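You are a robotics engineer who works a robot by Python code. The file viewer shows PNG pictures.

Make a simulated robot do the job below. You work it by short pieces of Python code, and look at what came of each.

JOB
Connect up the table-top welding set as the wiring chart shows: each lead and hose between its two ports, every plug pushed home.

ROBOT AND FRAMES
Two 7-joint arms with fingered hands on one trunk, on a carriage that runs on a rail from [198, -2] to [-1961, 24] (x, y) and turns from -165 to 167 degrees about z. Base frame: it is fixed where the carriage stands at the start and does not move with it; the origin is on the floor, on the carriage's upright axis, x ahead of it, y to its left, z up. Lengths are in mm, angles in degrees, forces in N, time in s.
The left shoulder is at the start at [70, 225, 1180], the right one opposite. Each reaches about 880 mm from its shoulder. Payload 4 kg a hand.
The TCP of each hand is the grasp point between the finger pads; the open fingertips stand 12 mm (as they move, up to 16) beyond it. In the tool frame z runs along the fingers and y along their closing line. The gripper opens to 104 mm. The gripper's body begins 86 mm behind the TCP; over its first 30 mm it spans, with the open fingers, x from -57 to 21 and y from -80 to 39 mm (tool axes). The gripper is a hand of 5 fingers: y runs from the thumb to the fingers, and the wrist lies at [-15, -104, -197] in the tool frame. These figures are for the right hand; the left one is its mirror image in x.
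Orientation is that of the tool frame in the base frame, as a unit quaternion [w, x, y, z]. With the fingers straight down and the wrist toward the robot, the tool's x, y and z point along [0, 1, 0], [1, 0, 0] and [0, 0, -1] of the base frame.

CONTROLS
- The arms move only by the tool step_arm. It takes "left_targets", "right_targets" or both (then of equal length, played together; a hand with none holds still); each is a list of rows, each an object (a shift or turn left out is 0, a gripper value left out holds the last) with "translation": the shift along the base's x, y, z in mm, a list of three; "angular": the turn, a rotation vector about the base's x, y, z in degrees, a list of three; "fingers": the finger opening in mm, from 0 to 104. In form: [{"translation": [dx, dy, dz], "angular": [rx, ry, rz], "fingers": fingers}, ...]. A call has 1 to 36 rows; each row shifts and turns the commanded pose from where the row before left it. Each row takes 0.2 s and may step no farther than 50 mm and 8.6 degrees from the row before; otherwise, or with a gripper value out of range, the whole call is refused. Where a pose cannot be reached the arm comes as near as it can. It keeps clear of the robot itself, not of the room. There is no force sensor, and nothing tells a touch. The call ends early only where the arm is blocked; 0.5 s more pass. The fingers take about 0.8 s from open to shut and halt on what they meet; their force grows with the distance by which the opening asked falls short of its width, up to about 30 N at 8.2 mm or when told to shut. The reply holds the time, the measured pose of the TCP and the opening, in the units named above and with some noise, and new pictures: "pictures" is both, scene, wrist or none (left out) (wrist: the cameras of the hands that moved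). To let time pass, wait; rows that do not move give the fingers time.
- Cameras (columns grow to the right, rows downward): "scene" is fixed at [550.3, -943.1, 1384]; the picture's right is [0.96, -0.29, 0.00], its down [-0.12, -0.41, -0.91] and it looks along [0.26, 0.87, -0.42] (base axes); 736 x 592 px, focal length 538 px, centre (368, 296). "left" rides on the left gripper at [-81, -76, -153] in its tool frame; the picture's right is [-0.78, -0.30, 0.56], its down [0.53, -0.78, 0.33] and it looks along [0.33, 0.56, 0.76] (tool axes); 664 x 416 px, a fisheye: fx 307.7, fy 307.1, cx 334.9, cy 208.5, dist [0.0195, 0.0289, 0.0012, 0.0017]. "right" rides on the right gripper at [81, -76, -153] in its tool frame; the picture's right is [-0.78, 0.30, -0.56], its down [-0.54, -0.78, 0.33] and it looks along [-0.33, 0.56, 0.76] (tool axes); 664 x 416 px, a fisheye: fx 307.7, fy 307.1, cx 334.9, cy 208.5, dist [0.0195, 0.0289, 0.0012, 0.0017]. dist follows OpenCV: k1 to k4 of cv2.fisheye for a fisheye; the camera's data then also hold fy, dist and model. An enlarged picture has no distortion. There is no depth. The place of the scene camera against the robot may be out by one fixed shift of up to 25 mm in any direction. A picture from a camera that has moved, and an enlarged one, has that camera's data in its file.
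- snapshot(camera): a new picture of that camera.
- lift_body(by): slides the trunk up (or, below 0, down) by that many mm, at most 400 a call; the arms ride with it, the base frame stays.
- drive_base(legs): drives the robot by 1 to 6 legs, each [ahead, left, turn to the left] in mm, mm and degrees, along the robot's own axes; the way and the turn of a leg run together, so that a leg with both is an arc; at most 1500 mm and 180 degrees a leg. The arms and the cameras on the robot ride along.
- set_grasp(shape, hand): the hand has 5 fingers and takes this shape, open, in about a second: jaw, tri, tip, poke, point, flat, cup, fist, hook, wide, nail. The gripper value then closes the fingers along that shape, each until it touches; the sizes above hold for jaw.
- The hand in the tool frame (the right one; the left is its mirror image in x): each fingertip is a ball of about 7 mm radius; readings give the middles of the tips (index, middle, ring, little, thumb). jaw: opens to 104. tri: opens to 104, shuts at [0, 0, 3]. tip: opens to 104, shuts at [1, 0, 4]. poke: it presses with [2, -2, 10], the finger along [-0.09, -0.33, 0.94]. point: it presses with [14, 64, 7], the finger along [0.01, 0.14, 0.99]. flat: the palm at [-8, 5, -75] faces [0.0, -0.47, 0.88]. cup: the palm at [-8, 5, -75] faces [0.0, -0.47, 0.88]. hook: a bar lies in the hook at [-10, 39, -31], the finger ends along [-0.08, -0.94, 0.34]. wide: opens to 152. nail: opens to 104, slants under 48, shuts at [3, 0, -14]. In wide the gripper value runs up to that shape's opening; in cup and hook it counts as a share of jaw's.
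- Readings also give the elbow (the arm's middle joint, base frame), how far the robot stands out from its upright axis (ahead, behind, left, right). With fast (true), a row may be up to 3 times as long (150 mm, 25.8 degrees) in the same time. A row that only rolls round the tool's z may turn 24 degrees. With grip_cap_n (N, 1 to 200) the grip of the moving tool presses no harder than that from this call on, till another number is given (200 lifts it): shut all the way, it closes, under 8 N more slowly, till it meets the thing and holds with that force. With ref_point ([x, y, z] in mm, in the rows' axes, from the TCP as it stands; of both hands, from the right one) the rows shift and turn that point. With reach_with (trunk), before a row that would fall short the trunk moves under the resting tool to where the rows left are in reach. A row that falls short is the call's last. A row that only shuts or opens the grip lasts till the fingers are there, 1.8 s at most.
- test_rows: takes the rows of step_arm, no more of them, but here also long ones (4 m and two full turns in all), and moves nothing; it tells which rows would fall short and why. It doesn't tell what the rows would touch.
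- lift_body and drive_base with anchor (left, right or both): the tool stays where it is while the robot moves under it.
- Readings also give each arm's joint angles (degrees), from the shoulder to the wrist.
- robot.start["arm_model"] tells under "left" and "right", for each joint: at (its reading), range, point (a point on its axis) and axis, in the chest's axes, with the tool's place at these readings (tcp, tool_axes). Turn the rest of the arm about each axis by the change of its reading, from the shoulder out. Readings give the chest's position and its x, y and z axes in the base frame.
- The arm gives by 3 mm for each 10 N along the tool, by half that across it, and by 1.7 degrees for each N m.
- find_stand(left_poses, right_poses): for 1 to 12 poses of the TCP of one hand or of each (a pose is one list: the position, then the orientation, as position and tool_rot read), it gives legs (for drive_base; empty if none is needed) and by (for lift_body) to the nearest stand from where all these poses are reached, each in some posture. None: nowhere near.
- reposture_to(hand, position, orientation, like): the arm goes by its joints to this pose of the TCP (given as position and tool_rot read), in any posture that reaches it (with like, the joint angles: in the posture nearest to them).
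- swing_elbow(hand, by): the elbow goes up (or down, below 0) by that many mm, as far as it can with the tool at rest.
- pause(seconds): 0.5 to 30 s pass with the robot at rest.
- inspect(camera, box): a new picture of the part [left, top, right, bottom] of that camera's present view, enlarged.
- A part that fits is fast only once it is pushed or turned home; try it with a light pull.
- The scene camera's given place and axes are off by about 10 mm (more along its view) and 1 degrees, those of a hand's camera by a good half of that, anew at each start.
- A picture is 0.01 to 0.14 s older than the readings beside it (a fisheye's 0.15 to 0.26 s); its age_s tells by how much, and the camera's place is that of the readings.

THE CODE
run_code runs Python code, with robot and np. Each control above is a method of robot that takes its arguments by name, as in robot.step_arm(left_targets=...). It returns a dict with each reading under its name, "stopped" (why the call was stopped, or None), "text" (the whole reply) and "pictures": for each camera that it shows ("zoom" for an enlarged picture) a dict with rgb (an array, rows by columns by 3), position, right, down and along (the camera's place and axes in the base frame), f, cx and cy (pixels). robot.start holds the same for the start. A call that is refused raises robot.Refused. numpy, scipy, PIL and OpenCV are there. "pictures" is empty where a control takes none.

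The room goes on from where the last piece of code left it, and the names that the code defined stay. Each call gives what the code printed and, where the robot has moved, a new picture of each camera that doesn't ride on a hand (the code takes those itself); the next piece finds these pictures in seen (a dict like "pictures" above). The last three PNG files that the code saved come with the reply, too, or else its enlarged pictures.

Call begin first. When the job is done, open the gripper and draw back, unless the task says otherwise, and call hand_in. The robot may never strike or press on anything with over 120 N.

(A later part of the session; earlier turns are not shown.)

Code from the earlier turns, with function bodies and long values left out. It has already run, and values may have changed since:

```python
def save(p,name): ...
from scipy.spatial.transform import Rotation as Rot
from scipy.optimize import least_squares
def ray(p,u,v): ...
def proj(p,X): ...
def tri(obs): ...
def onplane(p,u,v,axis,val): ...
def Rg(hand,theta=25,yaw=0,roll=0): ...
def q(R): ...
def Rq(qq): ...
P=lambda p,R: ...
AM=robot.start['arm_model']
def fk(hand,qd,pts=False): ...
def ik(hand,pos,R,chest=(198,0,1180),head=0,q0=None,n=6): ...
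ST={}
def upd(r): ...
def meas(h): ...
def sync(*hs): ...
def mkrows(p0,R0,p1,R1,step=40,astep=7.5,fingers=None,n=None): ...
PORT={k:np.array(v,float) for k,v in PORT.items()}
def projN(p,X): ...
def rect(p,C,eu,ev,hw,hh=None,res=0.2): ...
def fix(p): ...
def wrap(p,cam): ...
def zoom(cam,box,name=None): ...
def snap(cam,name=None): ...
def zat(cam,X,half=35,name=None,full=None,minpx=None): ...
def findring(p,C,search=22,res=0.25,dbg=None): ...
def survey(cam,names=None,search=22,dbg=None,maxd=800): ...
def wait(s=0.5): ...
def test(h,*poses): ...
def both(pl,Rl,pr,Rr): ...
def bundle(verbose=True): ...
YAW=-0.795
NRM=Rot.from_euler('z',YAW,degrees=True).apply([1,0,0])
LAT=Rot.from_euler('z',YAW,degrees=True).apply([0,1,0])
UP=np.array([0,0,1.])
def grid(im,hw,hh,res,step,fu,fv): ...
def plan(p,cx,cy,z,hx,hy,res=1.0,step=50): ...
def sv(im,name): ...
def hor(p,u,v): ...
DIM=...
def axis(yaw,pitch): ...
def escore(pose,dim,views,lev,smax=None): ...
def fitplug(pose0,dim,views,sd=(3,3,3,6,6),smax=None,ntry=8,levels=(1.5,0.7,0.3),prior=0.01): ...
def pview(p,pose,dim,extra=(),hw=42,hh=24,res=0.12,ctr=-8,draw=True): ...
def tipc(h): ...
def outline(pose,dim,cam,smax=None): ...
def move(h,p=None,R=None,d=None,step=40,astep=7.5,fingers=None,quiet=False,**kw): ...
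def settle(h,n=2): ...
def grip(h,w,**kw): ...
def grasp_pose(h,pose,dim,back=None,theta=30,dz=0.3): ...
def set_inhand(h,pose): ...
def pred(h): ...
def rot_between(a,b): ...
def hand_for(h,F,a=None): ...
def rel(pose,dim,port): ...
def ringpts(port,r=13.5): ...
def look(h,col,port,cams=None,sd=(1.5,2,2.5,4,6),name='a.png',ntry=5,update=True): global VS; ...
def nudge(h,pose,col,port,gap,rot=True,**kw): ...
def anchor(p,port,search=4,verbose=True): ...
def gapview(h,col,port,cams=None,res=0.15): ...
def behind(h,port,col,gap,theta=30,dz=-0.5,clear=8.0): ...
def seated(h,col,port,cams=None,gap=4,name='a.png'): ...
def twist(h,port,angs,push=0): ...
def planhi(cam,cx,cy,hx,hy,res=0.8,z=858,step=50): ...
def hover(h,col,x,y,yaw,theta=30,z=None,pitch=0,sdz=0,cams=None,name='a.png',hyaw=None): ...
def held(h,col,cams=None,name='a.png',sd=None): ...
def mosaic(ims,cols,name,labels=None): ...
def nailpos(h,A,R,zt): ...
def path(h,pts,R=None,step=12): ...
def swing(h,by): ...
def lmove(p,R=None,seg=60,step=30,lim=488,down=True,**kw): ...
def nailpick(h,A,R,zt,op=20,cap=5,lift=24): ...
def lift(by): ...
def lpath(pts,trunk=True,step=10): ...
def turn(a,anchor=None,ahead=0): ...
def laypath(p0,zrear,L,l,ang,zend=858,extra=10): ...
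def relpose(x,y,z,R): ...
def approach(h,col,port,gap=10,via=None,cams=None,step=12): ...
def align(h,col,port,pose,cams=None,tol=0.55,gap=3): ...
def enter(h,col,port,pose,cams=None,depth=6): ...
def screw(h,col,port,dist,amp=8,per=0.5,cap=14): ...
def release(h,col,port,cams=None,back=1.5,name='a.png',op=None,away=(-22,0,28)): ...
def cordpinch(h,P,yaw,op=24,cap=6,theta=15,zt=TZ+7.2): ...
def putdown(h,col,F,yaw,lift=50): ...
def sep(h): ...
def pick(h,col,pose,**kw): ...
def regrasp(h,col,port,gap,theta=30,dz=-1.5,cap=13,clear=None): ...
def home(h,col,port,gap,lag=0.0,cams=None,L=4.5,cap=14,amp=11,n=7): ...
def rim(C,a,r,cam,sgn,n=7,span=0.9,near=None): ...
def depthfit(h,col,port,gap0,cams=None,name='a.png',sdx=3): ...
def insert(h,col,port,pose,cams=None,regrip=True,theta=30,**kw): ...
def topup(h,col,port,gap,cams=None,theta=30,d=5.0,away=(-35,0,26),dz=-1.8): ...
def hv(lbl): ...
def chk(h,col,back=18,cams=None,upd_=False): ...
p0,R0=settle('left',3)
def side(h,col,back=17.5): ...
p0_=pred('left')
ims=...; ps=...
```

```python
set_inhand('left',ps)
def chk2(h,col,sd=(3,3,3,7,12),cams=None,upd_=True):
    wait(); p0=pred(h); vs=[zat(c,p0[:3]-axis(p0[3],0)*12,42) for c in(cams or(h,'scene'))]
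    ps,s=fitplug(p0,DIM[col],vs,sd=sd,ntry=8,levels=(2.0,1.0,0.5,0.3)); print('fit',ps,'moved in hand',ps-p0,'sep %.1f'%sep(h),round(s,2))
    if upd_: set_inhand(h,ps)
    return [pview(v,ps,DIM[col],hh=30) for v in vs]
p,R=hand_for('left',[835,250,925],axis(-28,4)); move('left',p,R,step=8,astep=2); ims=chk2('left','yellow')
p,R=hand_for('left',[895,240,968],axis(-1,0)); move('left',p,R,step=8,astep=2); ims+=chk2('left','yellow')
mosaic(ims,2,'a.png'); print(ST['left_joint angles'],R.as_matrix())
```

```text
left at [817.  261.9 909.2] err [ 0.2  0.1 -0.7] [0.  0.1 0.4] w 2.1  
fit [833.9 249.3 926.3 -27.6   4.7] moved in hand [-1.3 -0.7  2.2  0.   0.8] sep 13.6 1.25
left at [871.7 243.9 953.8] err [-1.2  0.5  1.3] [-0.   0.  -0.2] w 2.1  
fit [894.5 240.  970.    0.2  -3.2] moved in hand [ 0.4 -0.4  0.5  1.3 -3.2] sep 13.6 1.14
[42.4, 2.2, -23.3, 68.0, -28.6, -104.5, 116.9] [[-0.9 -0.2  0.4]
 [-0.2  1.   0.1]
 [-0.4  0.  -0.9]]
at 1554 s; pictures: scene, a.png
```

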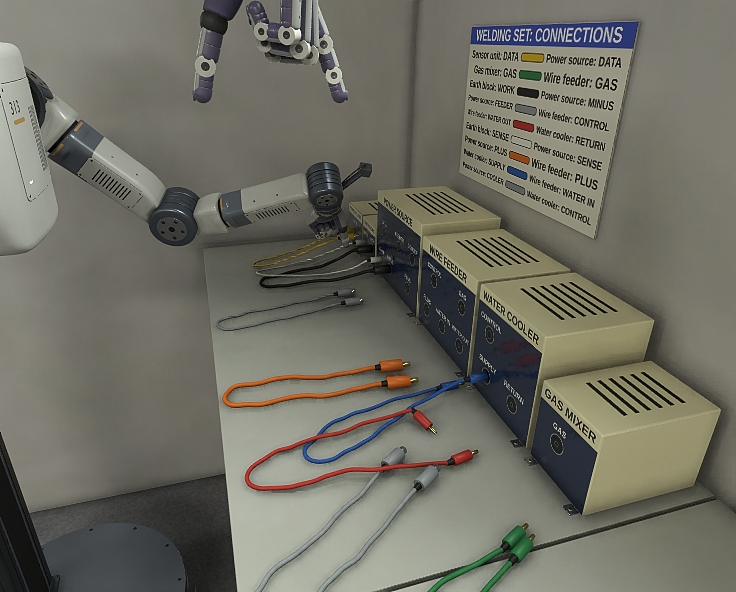

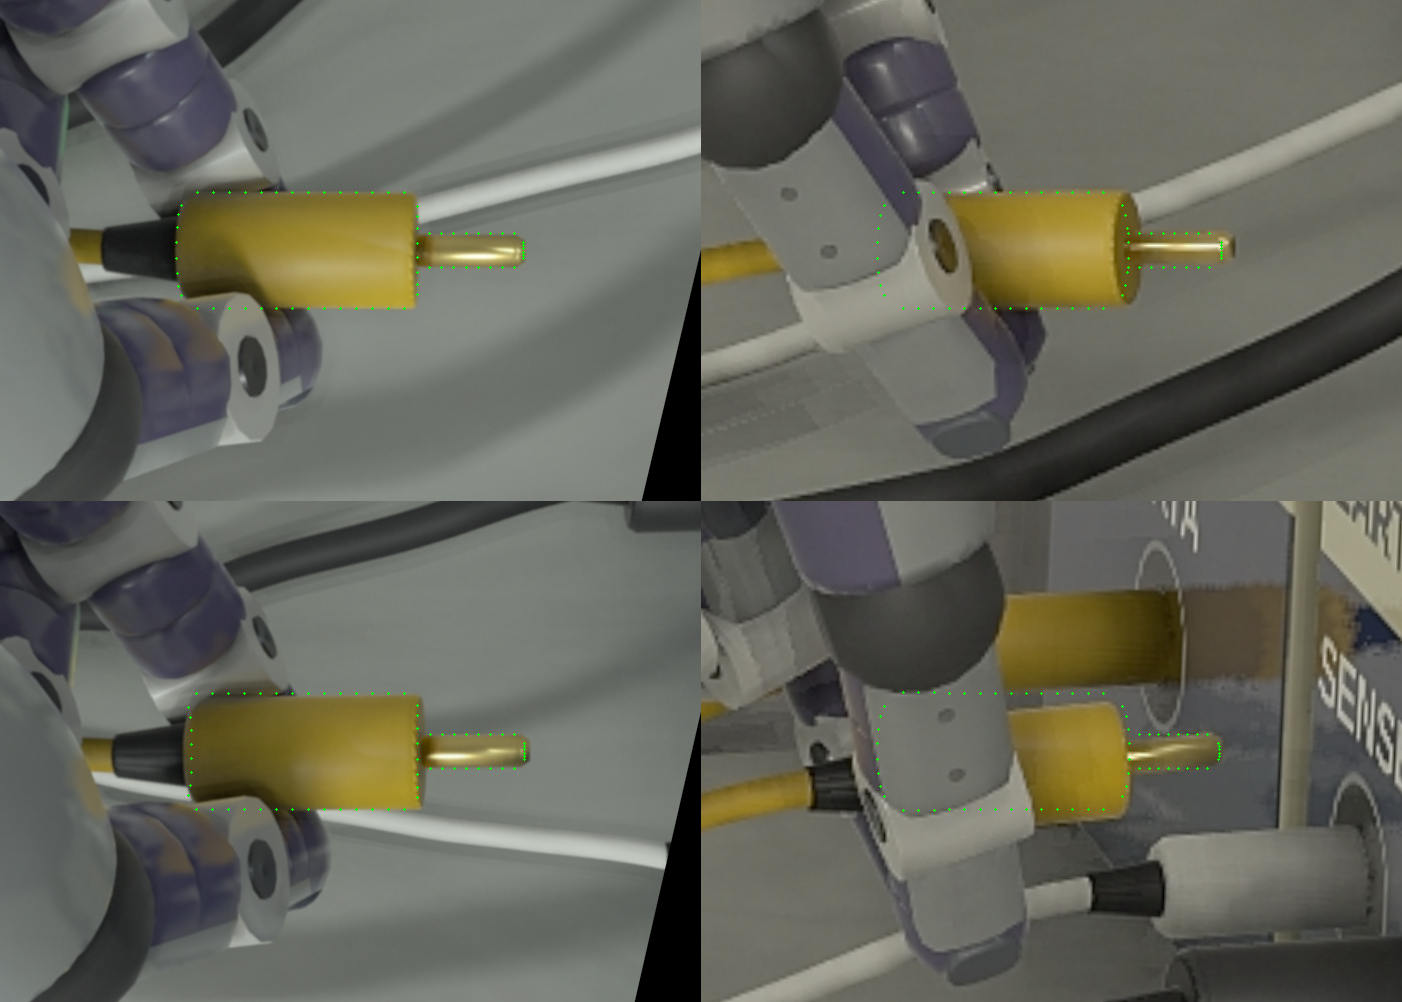

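```python
c=pred('left'); c[4]=2.5; set_inhand('left',c)
p,R=meas('left'); F=PORT['ps_data']-NRM*(12.8+14)
move('left',p+F-pred('left')[:3],step=8); settle('left')
pose=look('left','yellow','ps_data',sd=(2,2,2.5,4,6),ntry=10); print(sep('left'))
```

```text
left at [923.6 242.  957.6] err [ 1.  -0.3  1.6] [0.1 0.1 0. ] w 2.1  
ring left [0.7 0. ] 0.27; ring scene [-0.5 -0.3] 0.7; pred [-13.3  -0.1   2.2   0.9   2.5] seen [gap,left,up,yaw,pitch] [-12.9   1.5  -0.1  -0.3   2.4] score 1.2
13.6
at 1560 s; pictures: scene, a.png
```

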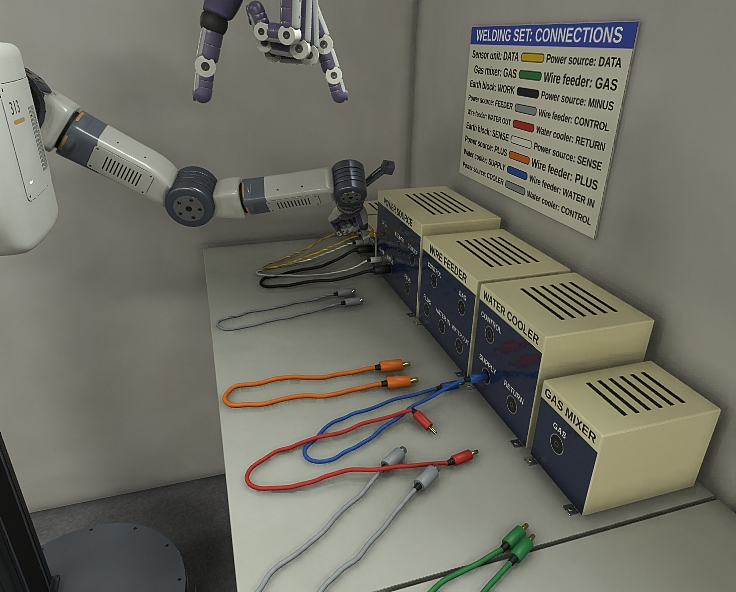

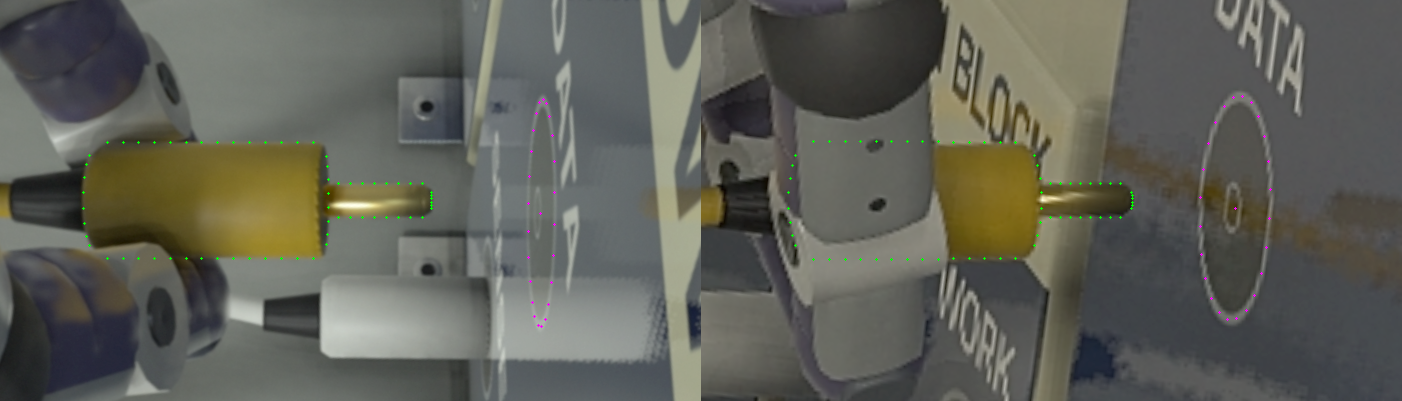

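```python
for k in range(3):
    nudge('left',pose,'yellow','ps_data',9,rot=False); settle('left',3)
    pose=look('left','yellow','ps_data',sd=(1.2,1.2,1.2,2,3),ntry=4); r=rel(pose,DIM['yellow'],'ps_data')
    if np.hypot(r[1],r[2])<0.55: break
move('left',d=-LAT*r[1]-UP*r[2]+NRM*(-r[0]-2),step=3,quiet=True); settle('left',2)
vs=[zat(c,PORT['ps_data']-NRM*10,30) for c in('left','scene')]; mosaic([pview(v,np.r_[PORT['ps_data']-NRM*14.8,YAW,0],DIM['yellow'],hw=25,hh=20,res=0.07,ctr=5,draw=False) for v in vs],2,'b.png')
```

```text
ring left [0.2 1.3] 0.21; ring scene [-0.5 -0.3] 0.68; pred [-9.7  0.1 -1.8 -0.2  2.5] seen [gap,left,up,yaw,pitch] [-8.7 -0.7 -0.4 -0.6  2.9] score 1.18
ring left [-0.2 -0.2] 0.2; ring scene [-0.5 -0.3] 0.68; pred [-7.1  0.6 -0.8 -0.6  2.9] seen [gap,left,up,yaw,pitch] [-8.6  1.1  0.4  0.2  3.6] score 1.15
ring left [0.2 0.7] 0.19; ring scene [-0.5 -0.3] 0.68; pred [-9.4  0.1  1.3  0.1  3.6] seen [gap,left,up,yaw,pitch] [-9.  -0.3  0.4  0.5  4.2] score 1.18
at 1580 s; pictures: scene, a.png, b.png
```

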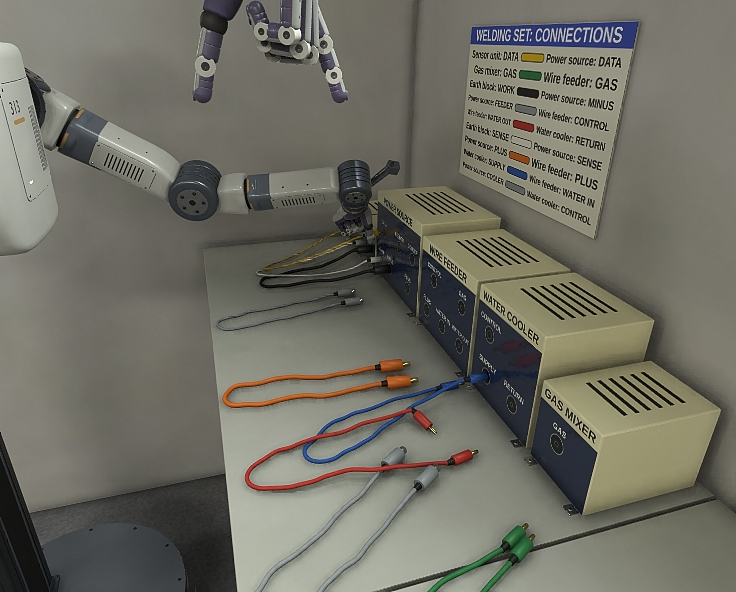

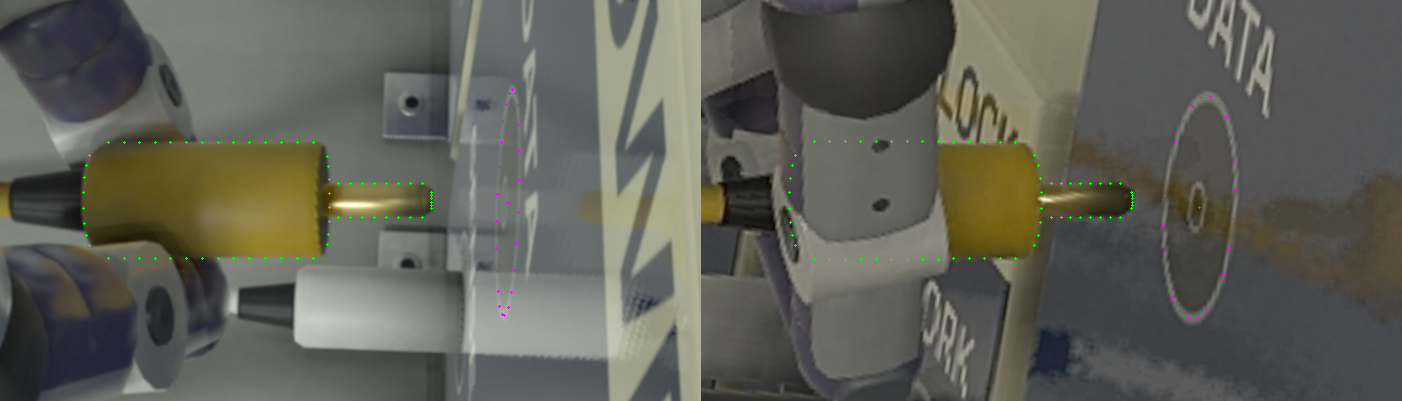

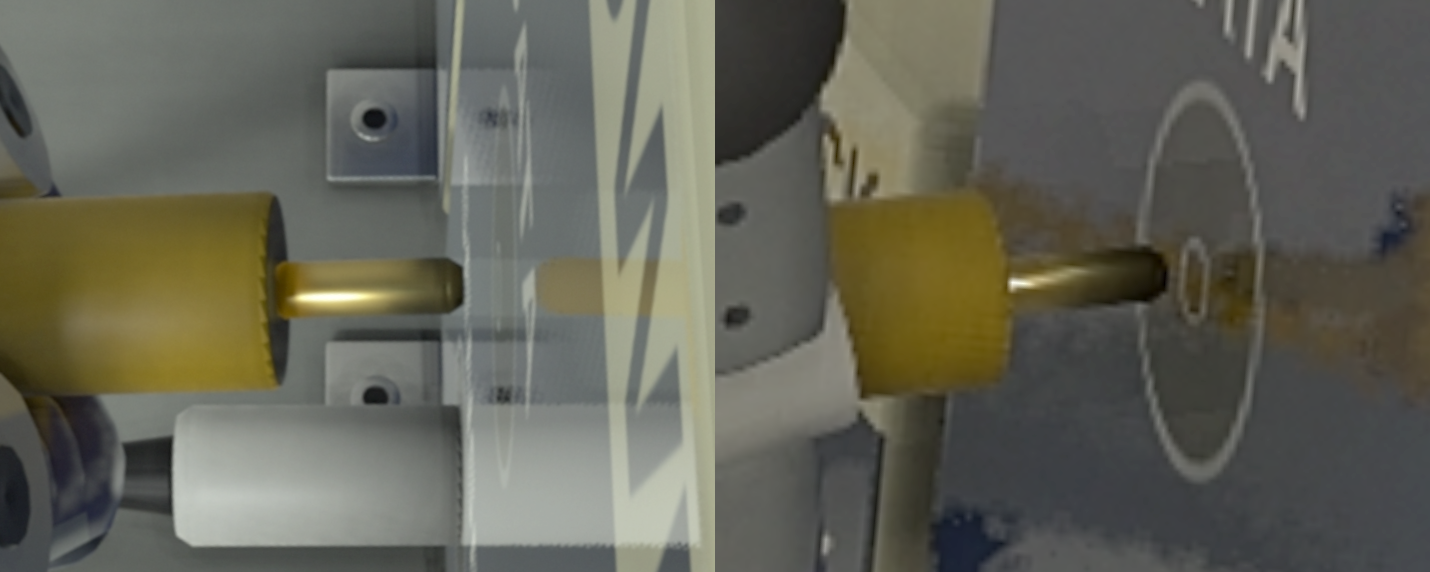

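```python
p,R=meas('left'); T=PORT['ps_data']-NRM*2.3
r=upd(robot.step_arm(left_targets=[{'angular':(LAT*1.5).tolist(),'translation':[0,0,-0.2]}]*2,ref_point=(T-p).tolist(),pictures='none')); settle('left')
def two(h,port,col,g,hw=25):
    vs=[zat(c,PORT[port]-NRM*10,30) for c in(h,'scene')]; return [pview(v,np.r_[PORT[port]-NRM*g,YAW,0],DIM[col],hw=hw,hh=20,res=0.07,ctr=g-10,draw=False) for v in vs]
ims=two('left','ps_data','yellow',14.8)
p0=meas('left')[0]
upd(robot.step_arm(left_targets=[{'translation':(NRM*1.5).tolist()}]*6,pictures='none')); print(settle('left')[0]-p0,sep('left'))
ims+=two('left','ps_data','yellow',14.8); mosaic(ims,2,'b.png')
```

```text
[ 8.6  1.  -0.7] 13.0
at 1589 s; pictures: scene, b.png
```

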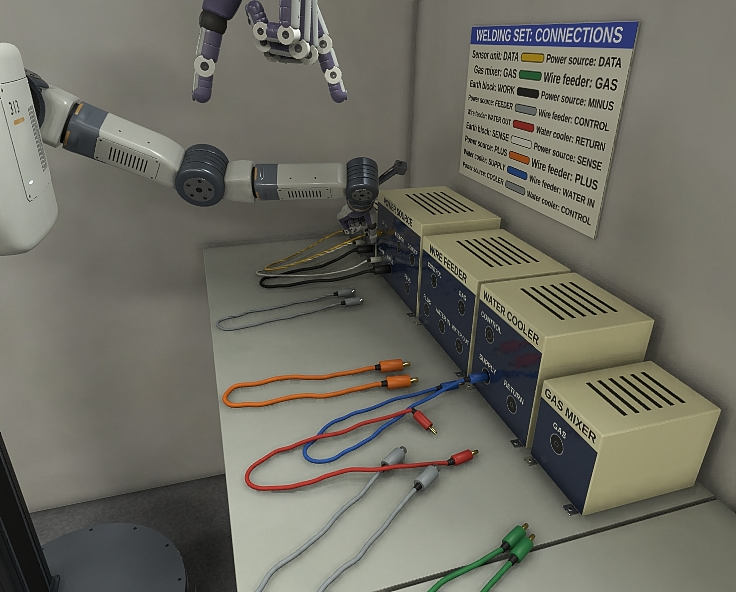

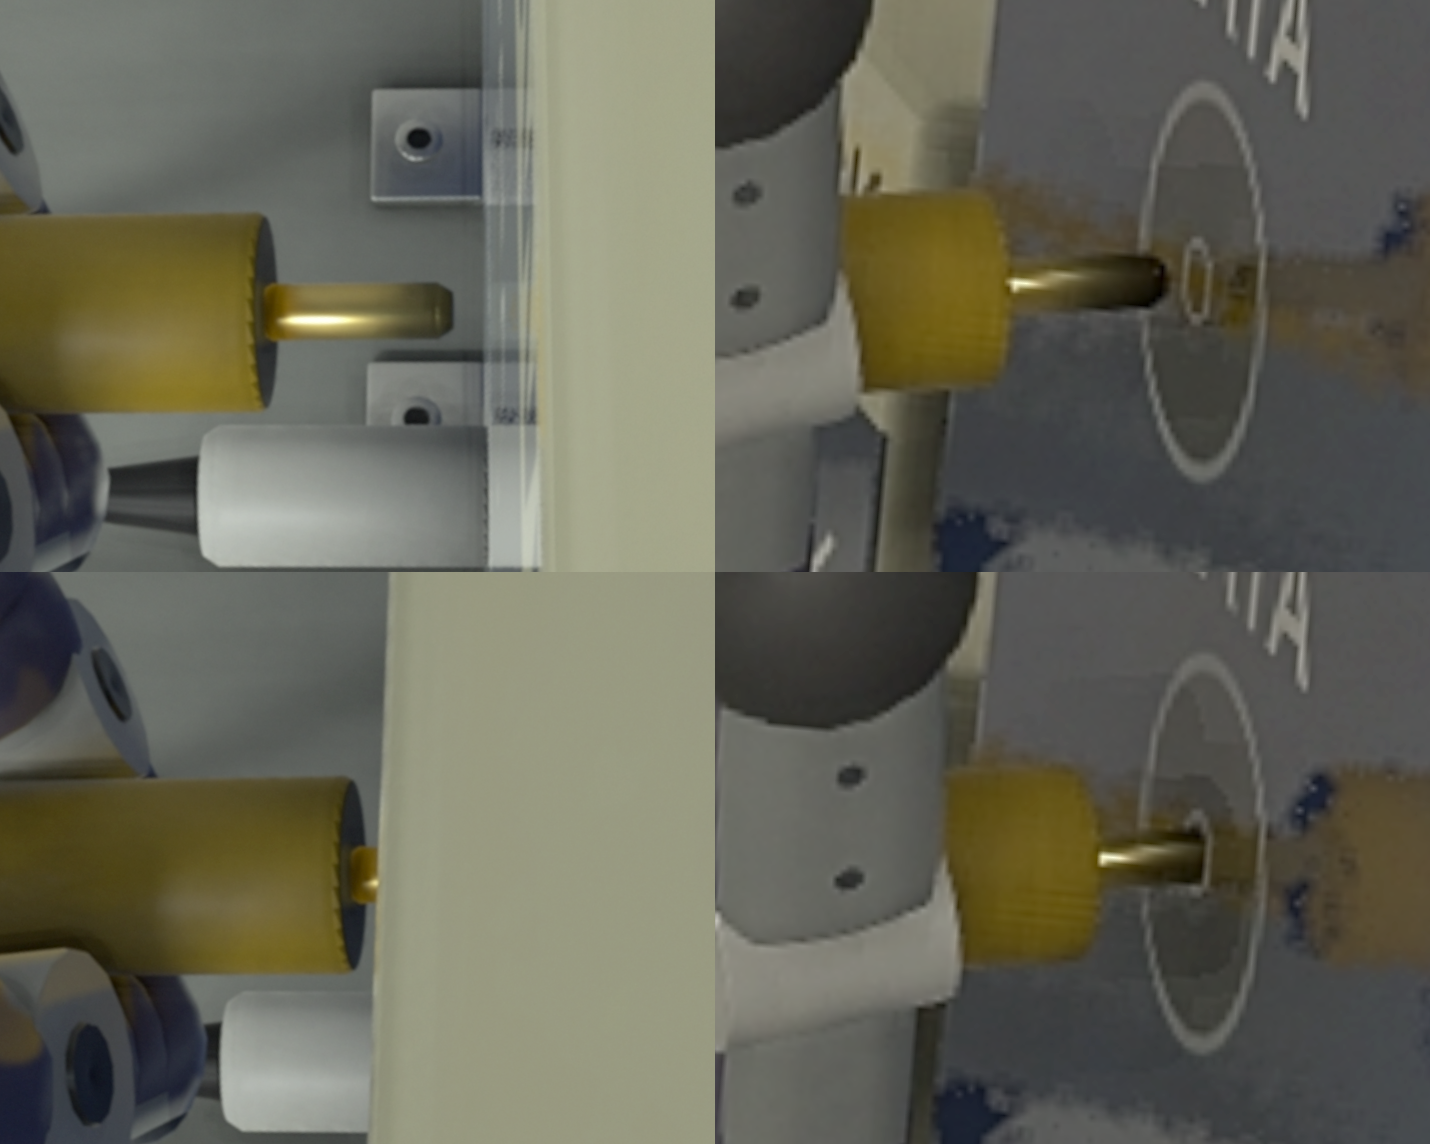

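```python
set_inhand('left',np.r_[PORT['ps_data']-NRM*8.8,YAW,0])
screw('left','yellow','ps_data',5,amp=8,per=5/16+1e-6,cap=7); print(sep('left'))
ims=two('left','ps_data','yellow',14.8); g,im2=depthfit('left','yellow','ps_data',5,cams=['scene'],name=None); mosaic(ims+im2,2,'b.png')
```

```text
screw 5 hand moved [ 5.1 -0.3  1.8] w 1.1
10.399999999999999
ps_data gap 5.5 yaw -3.0 pitch 1.0 score 1.4
at 1597 s; pictures: scene, b.png
```

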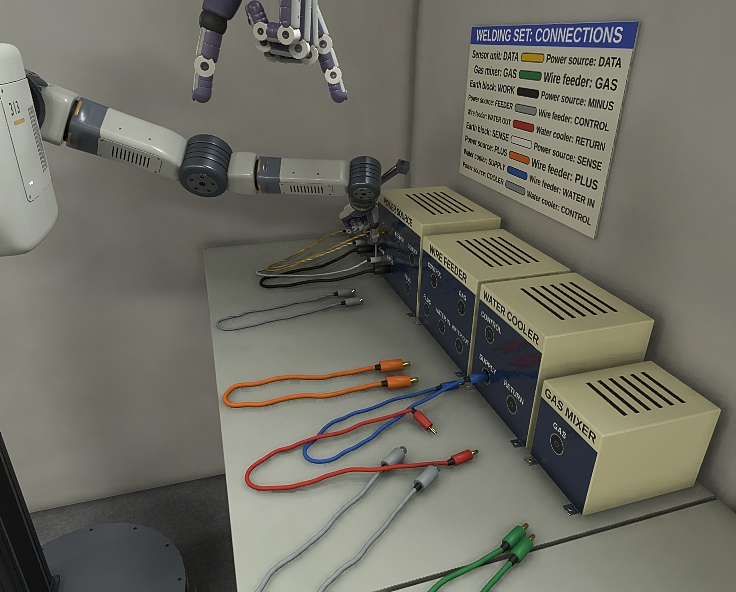

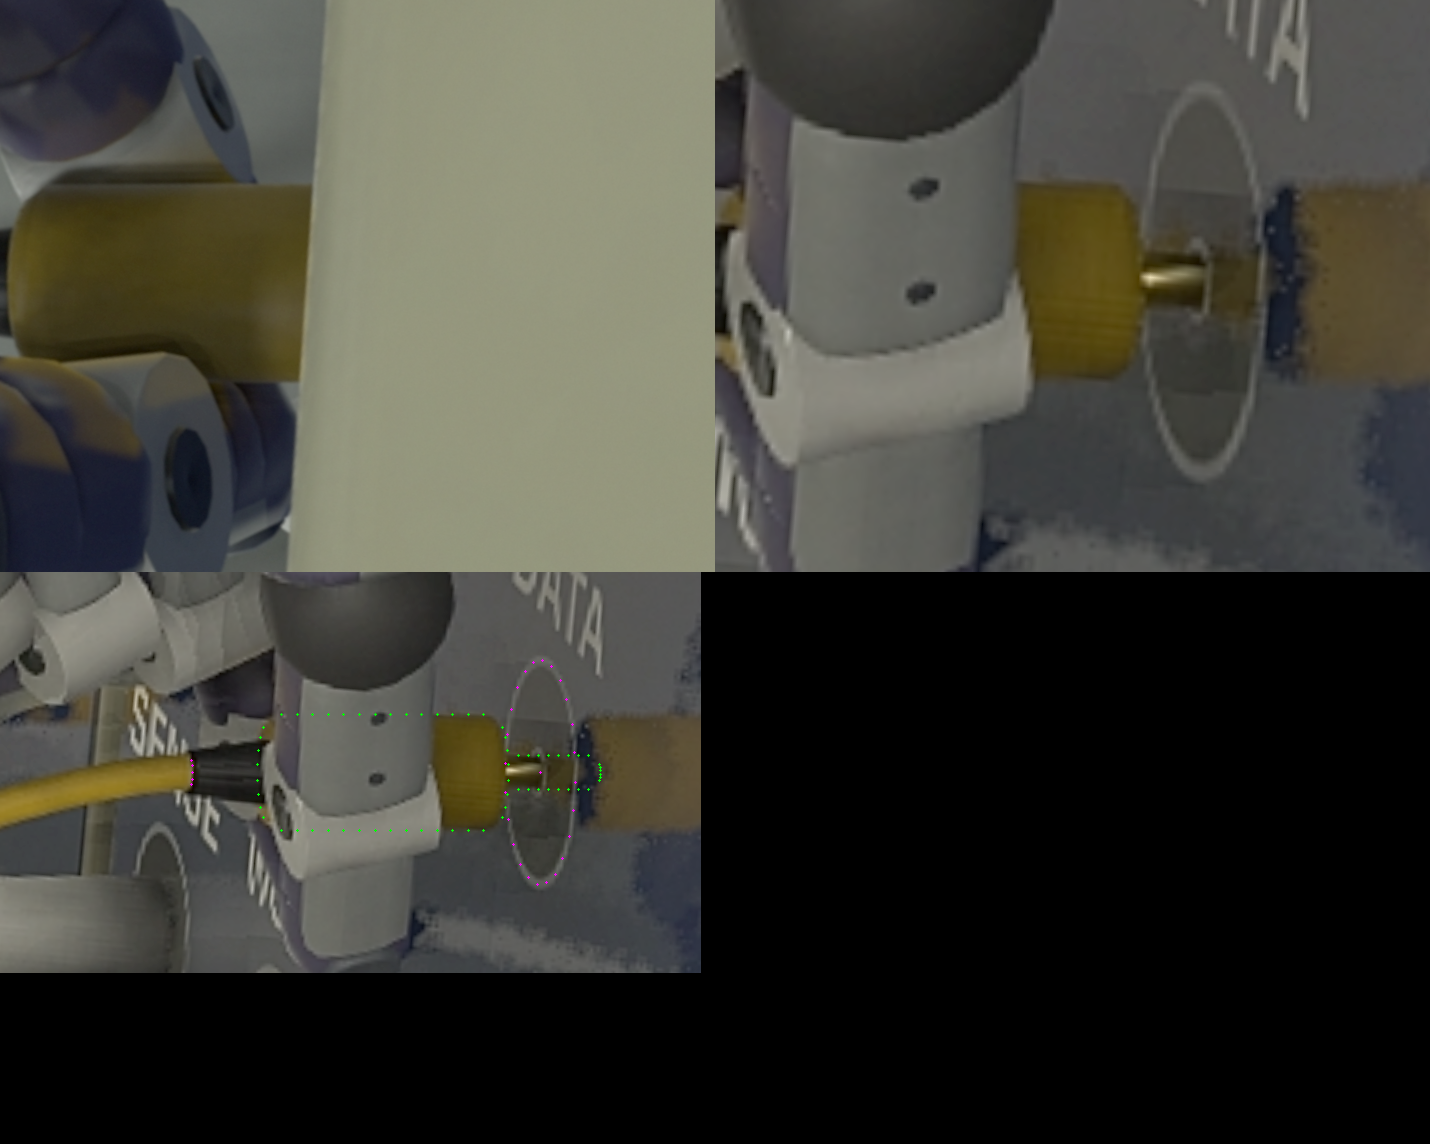

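```python
move('left',d=-NRM*1.2,step=1,quiet=True); grip('left',30)
g,im2=depthfit('left','yellow','ps_data',5.5,cams=['scene'],name=None)
regrasp('left','yellow','ps_data',g,theta=30,dz=-1.8); print(sep('left'),ST['left_joint angles'])
g,im3=depthfit('left','yellow','ps_data',g,name=None); mosaic(im2+im3,2,'a.png')
if sep('left')>19: gap,lag=home('left','yellow','ps_data',g)
```

```text
width 30.2 [[0.4, 21.8, 3.7], [0.2, -22.0, 2.6]]
ps_data gap 3.9 yaw -4.0 pitch -3.0 score 0.9
width 24.7 [[-1.0, 19.5, 4.0], [0.2, -20.6, 3.4]]
regrasp err [ 0.8 -0.5 -0.1]
width 8.6 [[-0.8, 11.0, 4.4], [0.0, -11.8, 1.9]]
22.8 [54.2, 10.7, -42.5, 58.2, -7.0, -91.0, 123.7]
ps_data gap 6.4 yaw 2.5 pitch 1.5 score 5.1
screw 8.646902302738527 hand moved [ 5.2 -0.8  0.2] w 6.4
ps_data gap 4.0 yaw 2.0 pitch 1.5 score 4.0
  lag 6.2 sep 22.3
screw 1.253097697261472 hand moved [5.3 0.3 2.4] w 9.2
ps_data gap 0.6 yaw 2.0 pitch 3.0 score 2.8
  lag 4.1 sep 20.4
screw 0.05 hand moved [0.2 0.1 0.2] w 10.3
ps_data gap 0.6 yaw 1.5 pitch 3.5 score 2.9
  lag 4.1 sep 20.0
screw 0.05 hand moved [ 0.2 -1.   1. ] w 7.2
ps_data gap 0.6 yaw 1.5 pitch 4.0 score 2.6
  lag 4.2 sep 18.7
screw 0.05 hand moved [0.1 0.  0.5] w 7.2
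ps_data gap 0.6 yaw 1.0 pitch 4.0 score 2.7
  lag 4.2 sep 18.7
screw 0.05 hand moved [ 1.1 -0.6  0.4] w 8.5
ps_data gap 0.6 yaw 1.0 pitch 4.0 score 2.6
  lag 4.3 sep 16.5
slipping
at 1661 s; pictures: scene, a.png, b.png
```

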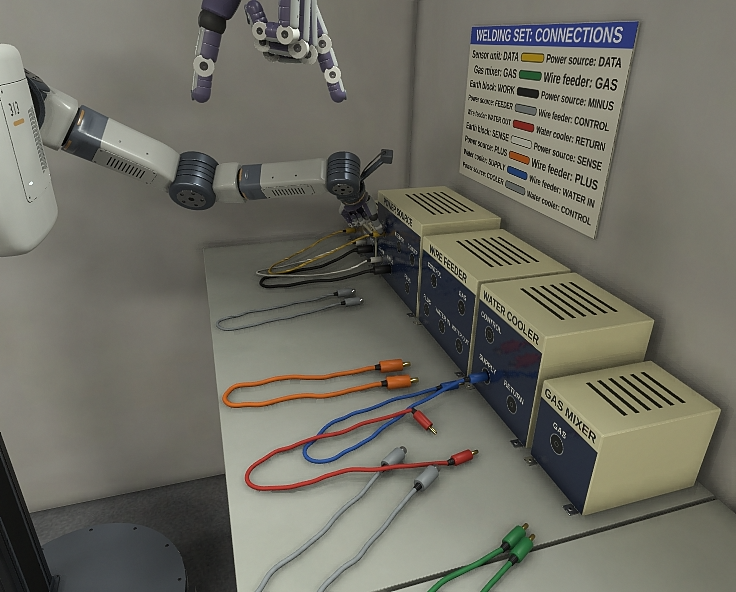

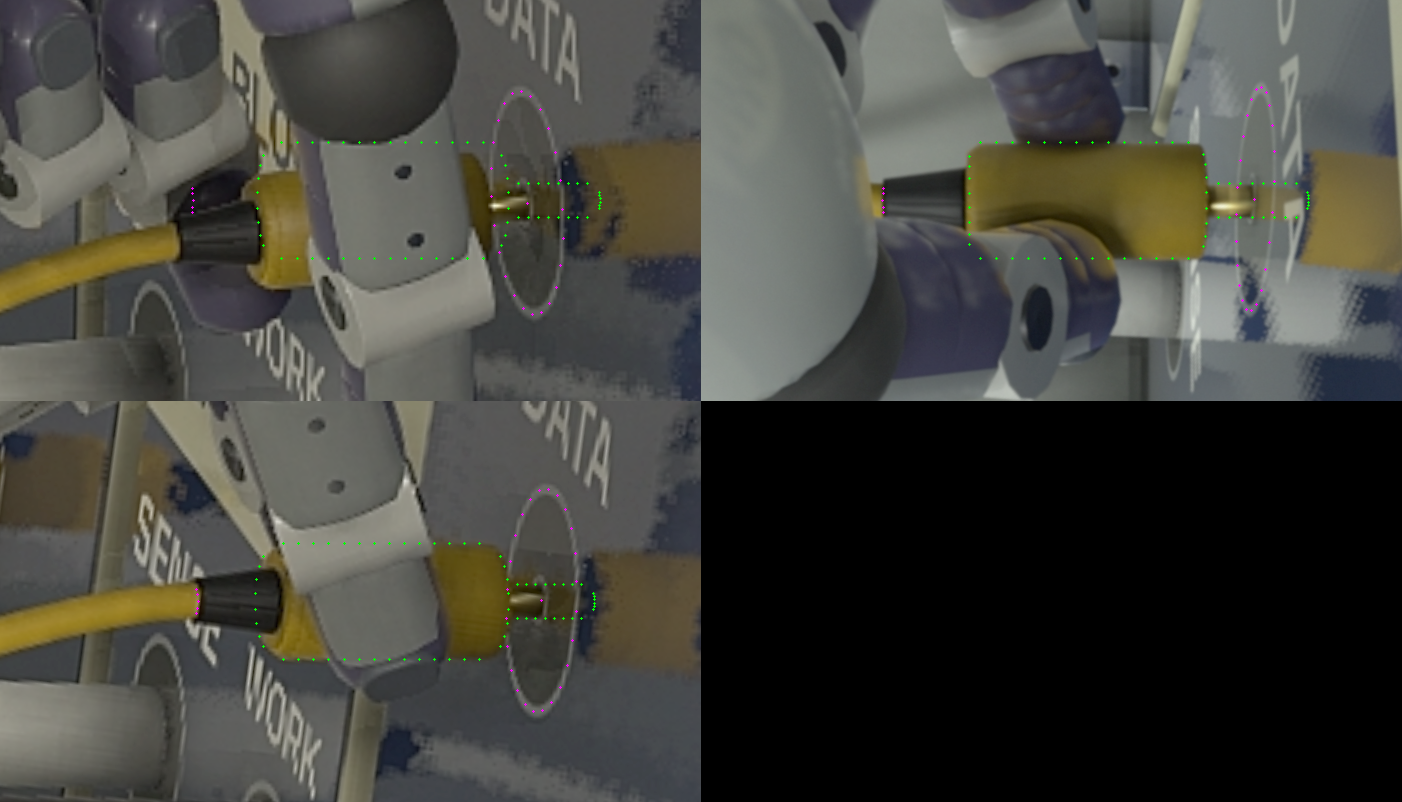

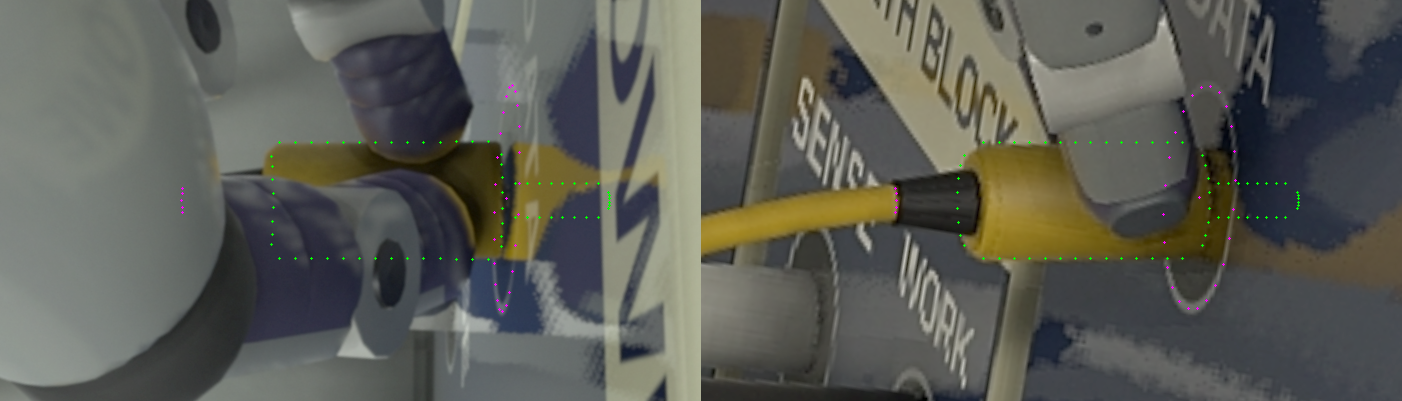

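```python
gap=release('left','yellow','ps_data',name='a.png',away=(-35,0,26))
if gap>0.3: gap=topup('left','yellow','ps_data',gap,dz=-2.5)
print(gap)
```

```text
width 31.5 [[0.2, 22.6, 4.4], [-0.1, -22.2, 2.8]]
ps_data gap 0.5 yaw 0.5 pitch 2.5 score 5.4
width 23.5 [[-1.1, 18.2, 3.6], [0.1, -17.6, 2.5]]
regrasp err [0.4 0.3 0. ]
width 9.3 [[-0.6, 10.9, 4.3], [0.1, -12.7, 2.7]]
screw 5.0 hand moved [-0.1  1.  -0.7] w 9.8
width 28.9 [[-1.0, 21.1, 3.5], [-0.7, -21.9, 3.1]]
ps_data gap -0.1 yaw 0.0 pitch 0.0 score 4.5
-0.10000000000000009
at 1693 s; pictures: scene, a.png, b.png
```

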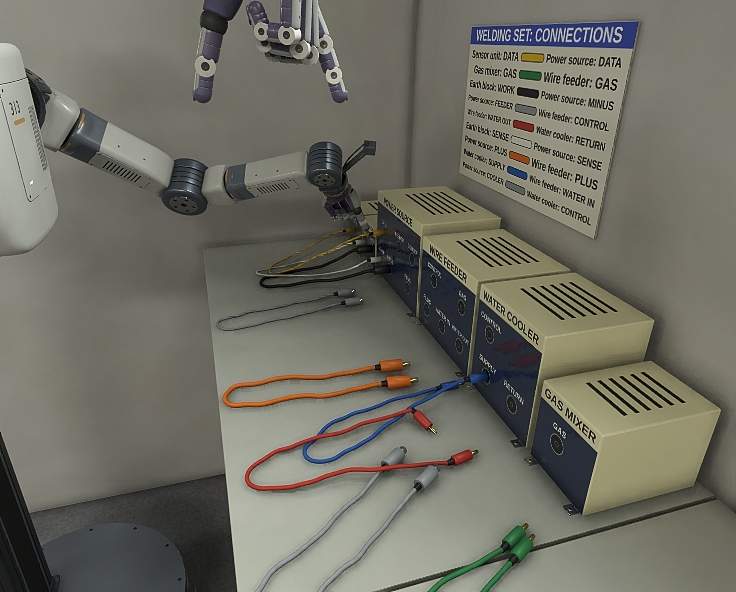

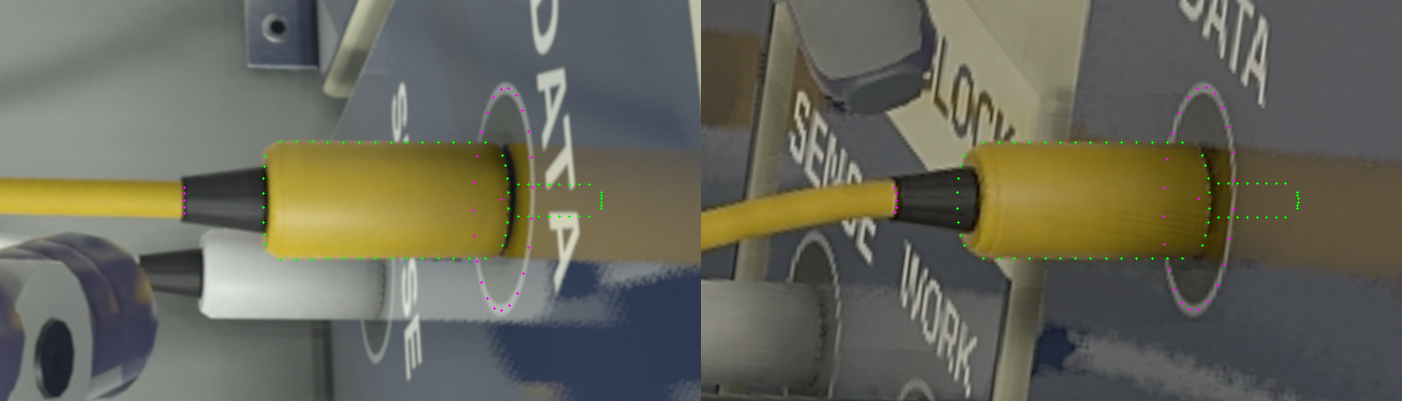

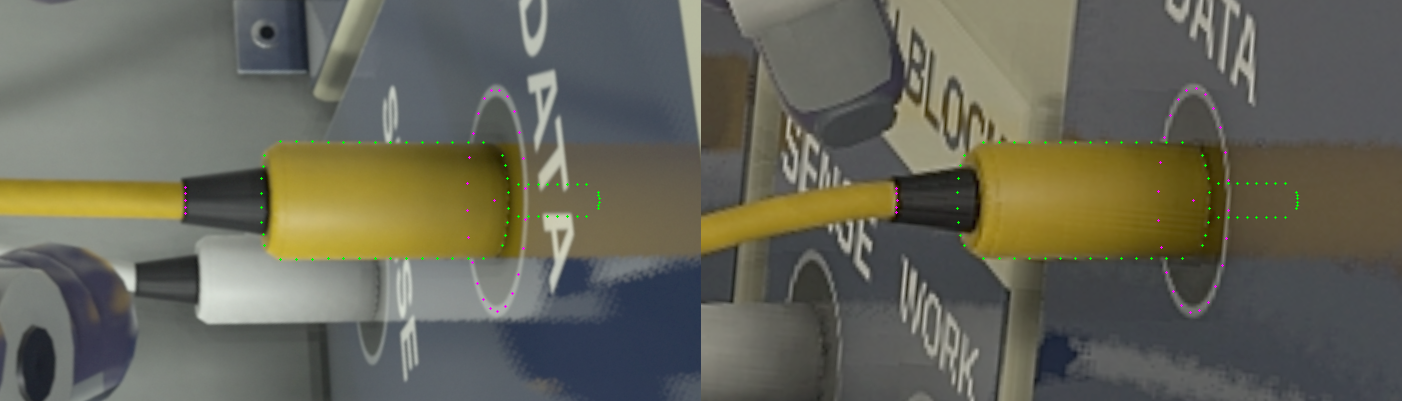

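```python
move('left',[850,245,1060],step=20,quiet=True); lmove([780,330,1240],Rg('left',30))
print(ST['left_elbow'],ST['left_joint angles'],ST['right_joint angles'],ST['right_elbow'],ST['chest position'])
print({k:(v['range']) for k,v in enumerate(robot.start['arm_model']['right']['joints'])} if 'joints' in robot.start['arm_model']['right'] else robot.start['arm_model']['right'])
```

```text
left at [ 781.9  329.3 1242.3] elbow [551.0, 177.8, 1113.4]
[551.0, 177.8, 1113.4] [54.8, -7.6, 6.6, 107.4, -53.5, -115.6, 55.7] [123.4, 81.3, -76.7, 110.0, 87.6, -102.6, 35.6] [321.4, -557.1, 1335.3] [191.9, -3.5, 1289.8]
{'at': [98.17, 31.67, -53.57, 107.54, 70.92, -115.17, 63.67], 'range': [[-66.0, 170.0], [-23.0, 147.0], [-147.0, 147.0], [2.0, 144.0], [-164.0, 164.0], [-115.0, 115.0], [-172.0, 172.0]], 'point': [[70.0, -155.0, 0.0], [70.0, -225.0, 0.0], [155.9, -278.6, 12.3], [363.1, -389.8, 54.1], [387.7, -312.7, 119.8], [401.7, -136.1, 246.3], [434.8, -136.1, 202.4]], 'axis': [[0.0, -1.0, 0.0], [0.1422, 0.0, -0.9898], [0.8424, -0.5251, 0.121], [-0.423, -0.5054, 0.7521], [0.0643, 0.8112, 0.5813], [0.716, -0.4433, 0.5393], [0.6018, 0.0003, -0.7986]], 'slides': [False, False, False, False, False, False, False], 'tcp': [506.2, -121.1, 49.1], 'tool_axes': [[-0.0004, 1.0, 0.0001], [1.0, 0.0004, 0.0], [0.0, 0.0001, -1.0]]}
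at 1701 s; pictures: scene
```

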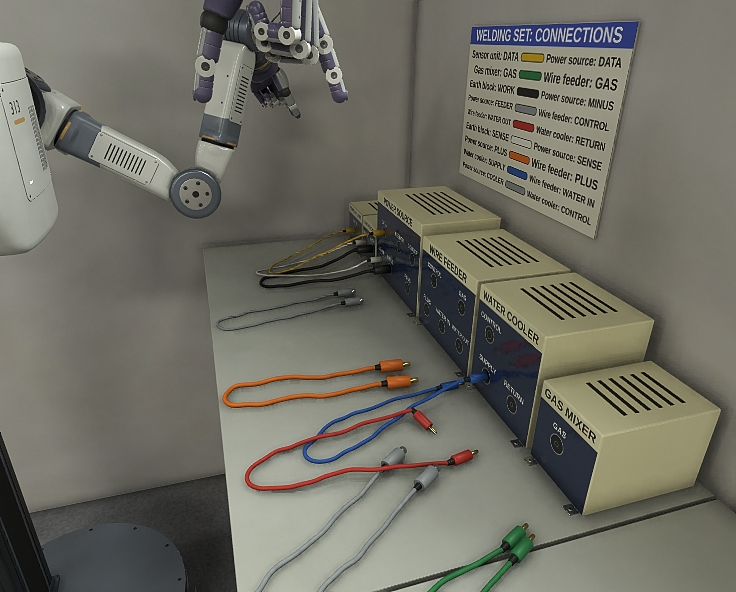

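```python
np.set_printoptions(precision=1,suppress=True,linewidth=200)
for port,col in(('ps_plus','orange'),('ps_cooler','grey'),('wf_plus','orange')):
  for cz in(1180,1290):
    for head in (0,15):
      out=[]
      for roll in(-11,0,11,22,33,44):
        R=Rg('right',30,YAW,roll); G=PORT[port]-NRM*26-R.apply([0,0,3.2])
        e,x=ik('right',G,R,chest=(192,-2,cz),head=head,q0=[60,30,-40,70,0,-90,-110],n=4); out.append('%d:%.0f'%(roll,e)+(str(np.round(x[[3,5,6]]).astype(int)) if e<1 else ''))
      print(port,cz,head,' '.join(out))
```

```text
ps_plus 1180 0 -11:54 0:42 11:30 22:19 33:0[ 30  79 -30] 44:0[ 41 -51 162]
ps_plus 1180 15 -11:9 0:7 11:20 22:0[ 54  98 -47] 33:0[ 62  92 -56] 44:10
ps_plus 1290 0 -11:69 0:54 11:40 22:26 33:13 44:0[ 21  57 -30]
ps_plus 1290 15 -11:27 0:11 11:0[ 24  82 -36] 22:0[ 41  84 -37] 33:0[ 51  80 -45] 44:0[ 57  75 -54]
ps_cooler 1180 0 -11:41 0:21 11:7 22:0[ 27  86 -30] 33:9 44:0[ 49  89 -33]
ps_cooler 1180 15 -11:4 0:19 11:0[ 53 108 -29] 22:0[ 61 104 -23] 33:0[ 67 104 -56] 44:0[ 73 102 -56]
ps_cooler 1290 0 -11:48 0:35 11:15 22:1 33:0[ 33  77 -30] 44:0[ 43  77 -36]
ps_cooler 1290 15 -11:5 0:9 11:0[ 46  94 -49] 22:0[ 56  92 -52] 33:0[ 63  92 -51] 44:0[ 68  88 -55]
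wf_plus 1180 0 -11:7 0:29 11:0[ 40  91 -31] 22:0[ 49  88 -60] 33:0[ 55  88 -62] 44:0[ 59 -36 158]
wf_plus 1180 15 -11:0[ 52 104 -60] 0:0[ 60 109 -50] 11:0[ 67 106 -52] 22:0[ 72 102 -57] 33:0[ 76  97 -66] 44:0[ 79  95 -38]
wf_plus 1290 0 -11:26 0:12 11:1[  2  67 -37] 22:4 33:0[ 43 -61 160] 44:0[ 48  71 -43]
wf_plus 1290 15 -11:1 0:9 11:0[ 56  92 -45] 22:0[ 63  83 -60] 33:0[ 67  84 -32] 44:0[ 70  80 -67]
at 1701 s; pictures: none, as the robot has not moved
```

```python
def ikm(hand,pos,R,chest,head,q0,w=0.02):
    m=AM[hand]; lo,hi=np.array(m['range']).T; mid=(lo+hi)/2; half=(hi-lo)/2
    H=Rot.from_euler('z',head,degrees=True); pc=H.inv().apply(np.array(pos,float)-chest); Rc=(H.inv()*R).as_matrix()
    def f(x):
        p,Rm=fk(hand,x); u=(x-mid)/half; return np.r_[p-pc,np.degrees(Rot.from_matrix(Rm@Rc.T).as_rotvec())*3,u**4*1.5]
    s=least_squares(f,np.clip(q0,lo+1,hi-1),bounds=(lo,hi),max_nfev=200); x=s.x
    return np.linalg.norm(s.fun[:6]),x,np.min(np.minimum(x-lo,hi-x))
QA=[90,45,-80,80,50,-100,130]; QB=[90,45,-80,80,-130,100,-50]
for cz in(1180,1260):
 for head in (15,25):
  for port in('ps_plus','ps_cooler','ps_feeder','wf_plus','wf_out'):
      out=[]
      for roll in(-6,16):
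        R=Rg('right',30,YAW,roll); G=PORT[port]-NRM*26-R.apply([0,0,3.2])
        for Q in(QA,QB):
            e,x,mg=ikm('right',G,R,np.array((192,-2,cz)),head,Q); out.append('r%d e%.0f m%.0f %s'%(roll,e,mg,np.round(x).astype(int)) if e<1.5 else 'r%d e%.0f'%(roll,e))
      print(cz,head,port,' | '.join(out))
```

```text
1180 15 ps_plus r-6 e1 m5 [ 77 -18 -76  10  21 -93 145] | r-6 e1 m5 [  80  -18 -110   10 -125   92  -33] | r16 e0 m14 [  60   -6  -31   49  -10 -101  140] | r16 e0 m28 [  88    5 -107   49 -113   85  -12]
1180 15 ps_cooler r-6 e0 m11 [  88   -4 -101   36   51 -104  152] | r-6 e0 m15 [  93   -5 -115   36 -114  100  -26] | r16 e0 m12 [  83   11  -79   57   46 -102  160] | r16 e0 m27 [  97   10 -110   57 -106   88  -12]
1180 15 ps_feeder r-6 e18 | r-6 e18 | r16 e0 m16 [ 84  -7 -76  32  40 -97 155] | r16 e0 m16 [  92   -7 -104   32 -110   90  -20]
1180 15 wf_plus r-6 e0 m9 [  76   13  -88   56   34 -106  155] | r-6 e0 m20 [  90   10 -118   56 -117   95  -15] | r16 e0 m12 [  47   -2  -12   70  -25 -103  121] | r16 e0 m31 [  91   24 -109   70 -115   84   -9]
1180 15 wf_out r-6 e0 m9 [  69   36  -78   76   26 -106  149] | r-6 e0 m23 [  93   33 -118   76 -126   92  -15] | r16 e0 m14 [  51   37  -42   82   22 -101  140] | r16 e0 m35 [  89   46 -105   82 -122   80  -16]
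1180 25 ps_plus r-6 e0 m9 [  80   10  -95   47   44 -106  160] | r-6 e0 m17 [  88    7 -118   47 -113   98  -14] | r16 e0 m13 [  49   -8   -2   65  -38 -102  124] | r16 e0 m28 [  91   22 -110   65 -112   87   -3]
1180 25 ps_cooler r-6 e0 m8 [  96   14 -114   57   66 -105  164] | r-6 e0 m14 [  99   12 -122   57 -106  101  -14] | r16 e0 m4 [  85   29  -85   71   53 -104  168] | r16 e0 m25 [ 101   27 -112   71 -106   90   -5]
1180 25 ps_feeder r-6 e0 m9 [  88   -3 -100   28   51 -106  152] | r-6 e0 m13 [  91   -5 -115   28 -114  102  -26] | r16 e0 m8 [  83   14  -78   55   46 -104  164] | r16 e0 m24 [  98   12 -111   55 -104   91   -8]
1180 25 wf_plus r-6 e0 m7 [  81   30  -97   71   45 -108  164] | r-6 e0 m18 [  94   26 -121   71 -116   97   -8] | r16 e0 m9 [  40    3    0   82  -30 -106  115] | r16 e0 m29 [  92   41 -109   82 -117   86   -4]
1180 25 wf_out r-6 e0 m9 [  68   53  -80   87   32 -106  155] | r-6 e0 m20 [  94   50 -118   87 -129   95  -12] | r16 e0 m15 [  43   54  -38   92   30 -100  147] | r16 e0 m32 [  87   63 -102   92 -125   83  -14]
1260 15 ps_plus r-6 e13 | r-6 e13 | r16 e0 m16 [ 57  -7 -35  39  -8 -90 146] | r16 e0 m24 [  79    1 -106   39 -119   79  -12]
1260 15 ps_cooler r-6 e0 m14 [  72   -9  -66   27    9 -101  145] | r-6 e0 m14 [  82   -9 -112   27 -122   95  -26] | r16 e0 m14 [  56   -6  -25   53  -16 -101  136] | r16 e0 m31 [  88    9 -108   53 -113   84  -10]
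1260 15 ps_feeder r-6 e25 | r-6 e25 | r16 e0 m12 [ 75 -11 -62  25  22 -90 153] | r16 e0 m13 [  83  -10 -103   25 -116   84  -20]
1260 15 wf_plus r-6 e0 m17 [ 49  -6 -21  46 -39 -96 130] | r-6 e0 m25 [  80    7 -116   46 -124   90  -15] | r16 e0 m21 [ 43  -2 -13  63 -25 -93 127] | r16 e0 m37 [  82   21 -108   63 -121   78   -8]
1260 15 wf_out r-6 e0 m23 [ 35   0  -1  68 -48 -88 110] | r-6 e0 m28 [  83   30 -117   68 -130   87  -13] | r16 e0 m26 [ 34   3   7  77 -27 -89 107] | r16 e0 m37 [  80   43 -105   77 -127   74  -13]
1260 25 ps_plus r-6 e0 m15 [ 55  -8 -16  34 -42 -97 138] | r-6 e0 m22 [  77    3 -114   34 -121   93  -16] | r16 e0 m19 [ 45  -4  -7  58 -31 -95 133] | r16 e0 m33 [  82   20 -108   58 -118   82   -2]
1260 25 ps_cooler r-6 e0 m8 [  79   14  -95   52   44 -107  162] | r-6 e0 m17 [  89   11 -119   52 -113   98  -12] | r16 e0 m14 [  46   -7    1   69  -39 -101  121] | r16 e0 m29 [  91   26 -110   69 -113   86   -3]
1260 25 ps_feeder r-6 e0 m9 [ 76 -12 -67  11  13 -97 147] | r-6 e0 m9 [  80  -11 -110   11 -123   95  -29] | r16 e0 m14 [  56   -8  -12   51  -28 -101  136] | r16 e0 m28 [  88   11 -109   51 -111   87   -6]
1260 25 wf_plus r-6 e0 m18 [ 39  -5   1  62 -56 -94 118] | r-6 e0 m22 [  83   24 -118   62 -122   93   -7] | r16 e0 m21 [ 35  -2   7  76 -36 -93 117] | r16 e0 m35 [  82   38 -108   76 -123   80   -2]
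1260 25 wf_out r-6 e0 m25 [ 29   2  15  79 -53 -86 102] | r-6 e0 m25 [  83   47 -116   79 -133   90   -9] | r16 e0 m22 [ 26  14  12  86 -20 -93 109] | r16 e0 m34 [  77   59 -102   86 -130   75  -10]
at 1701 s; pictures: none, as the robot has not moved
```

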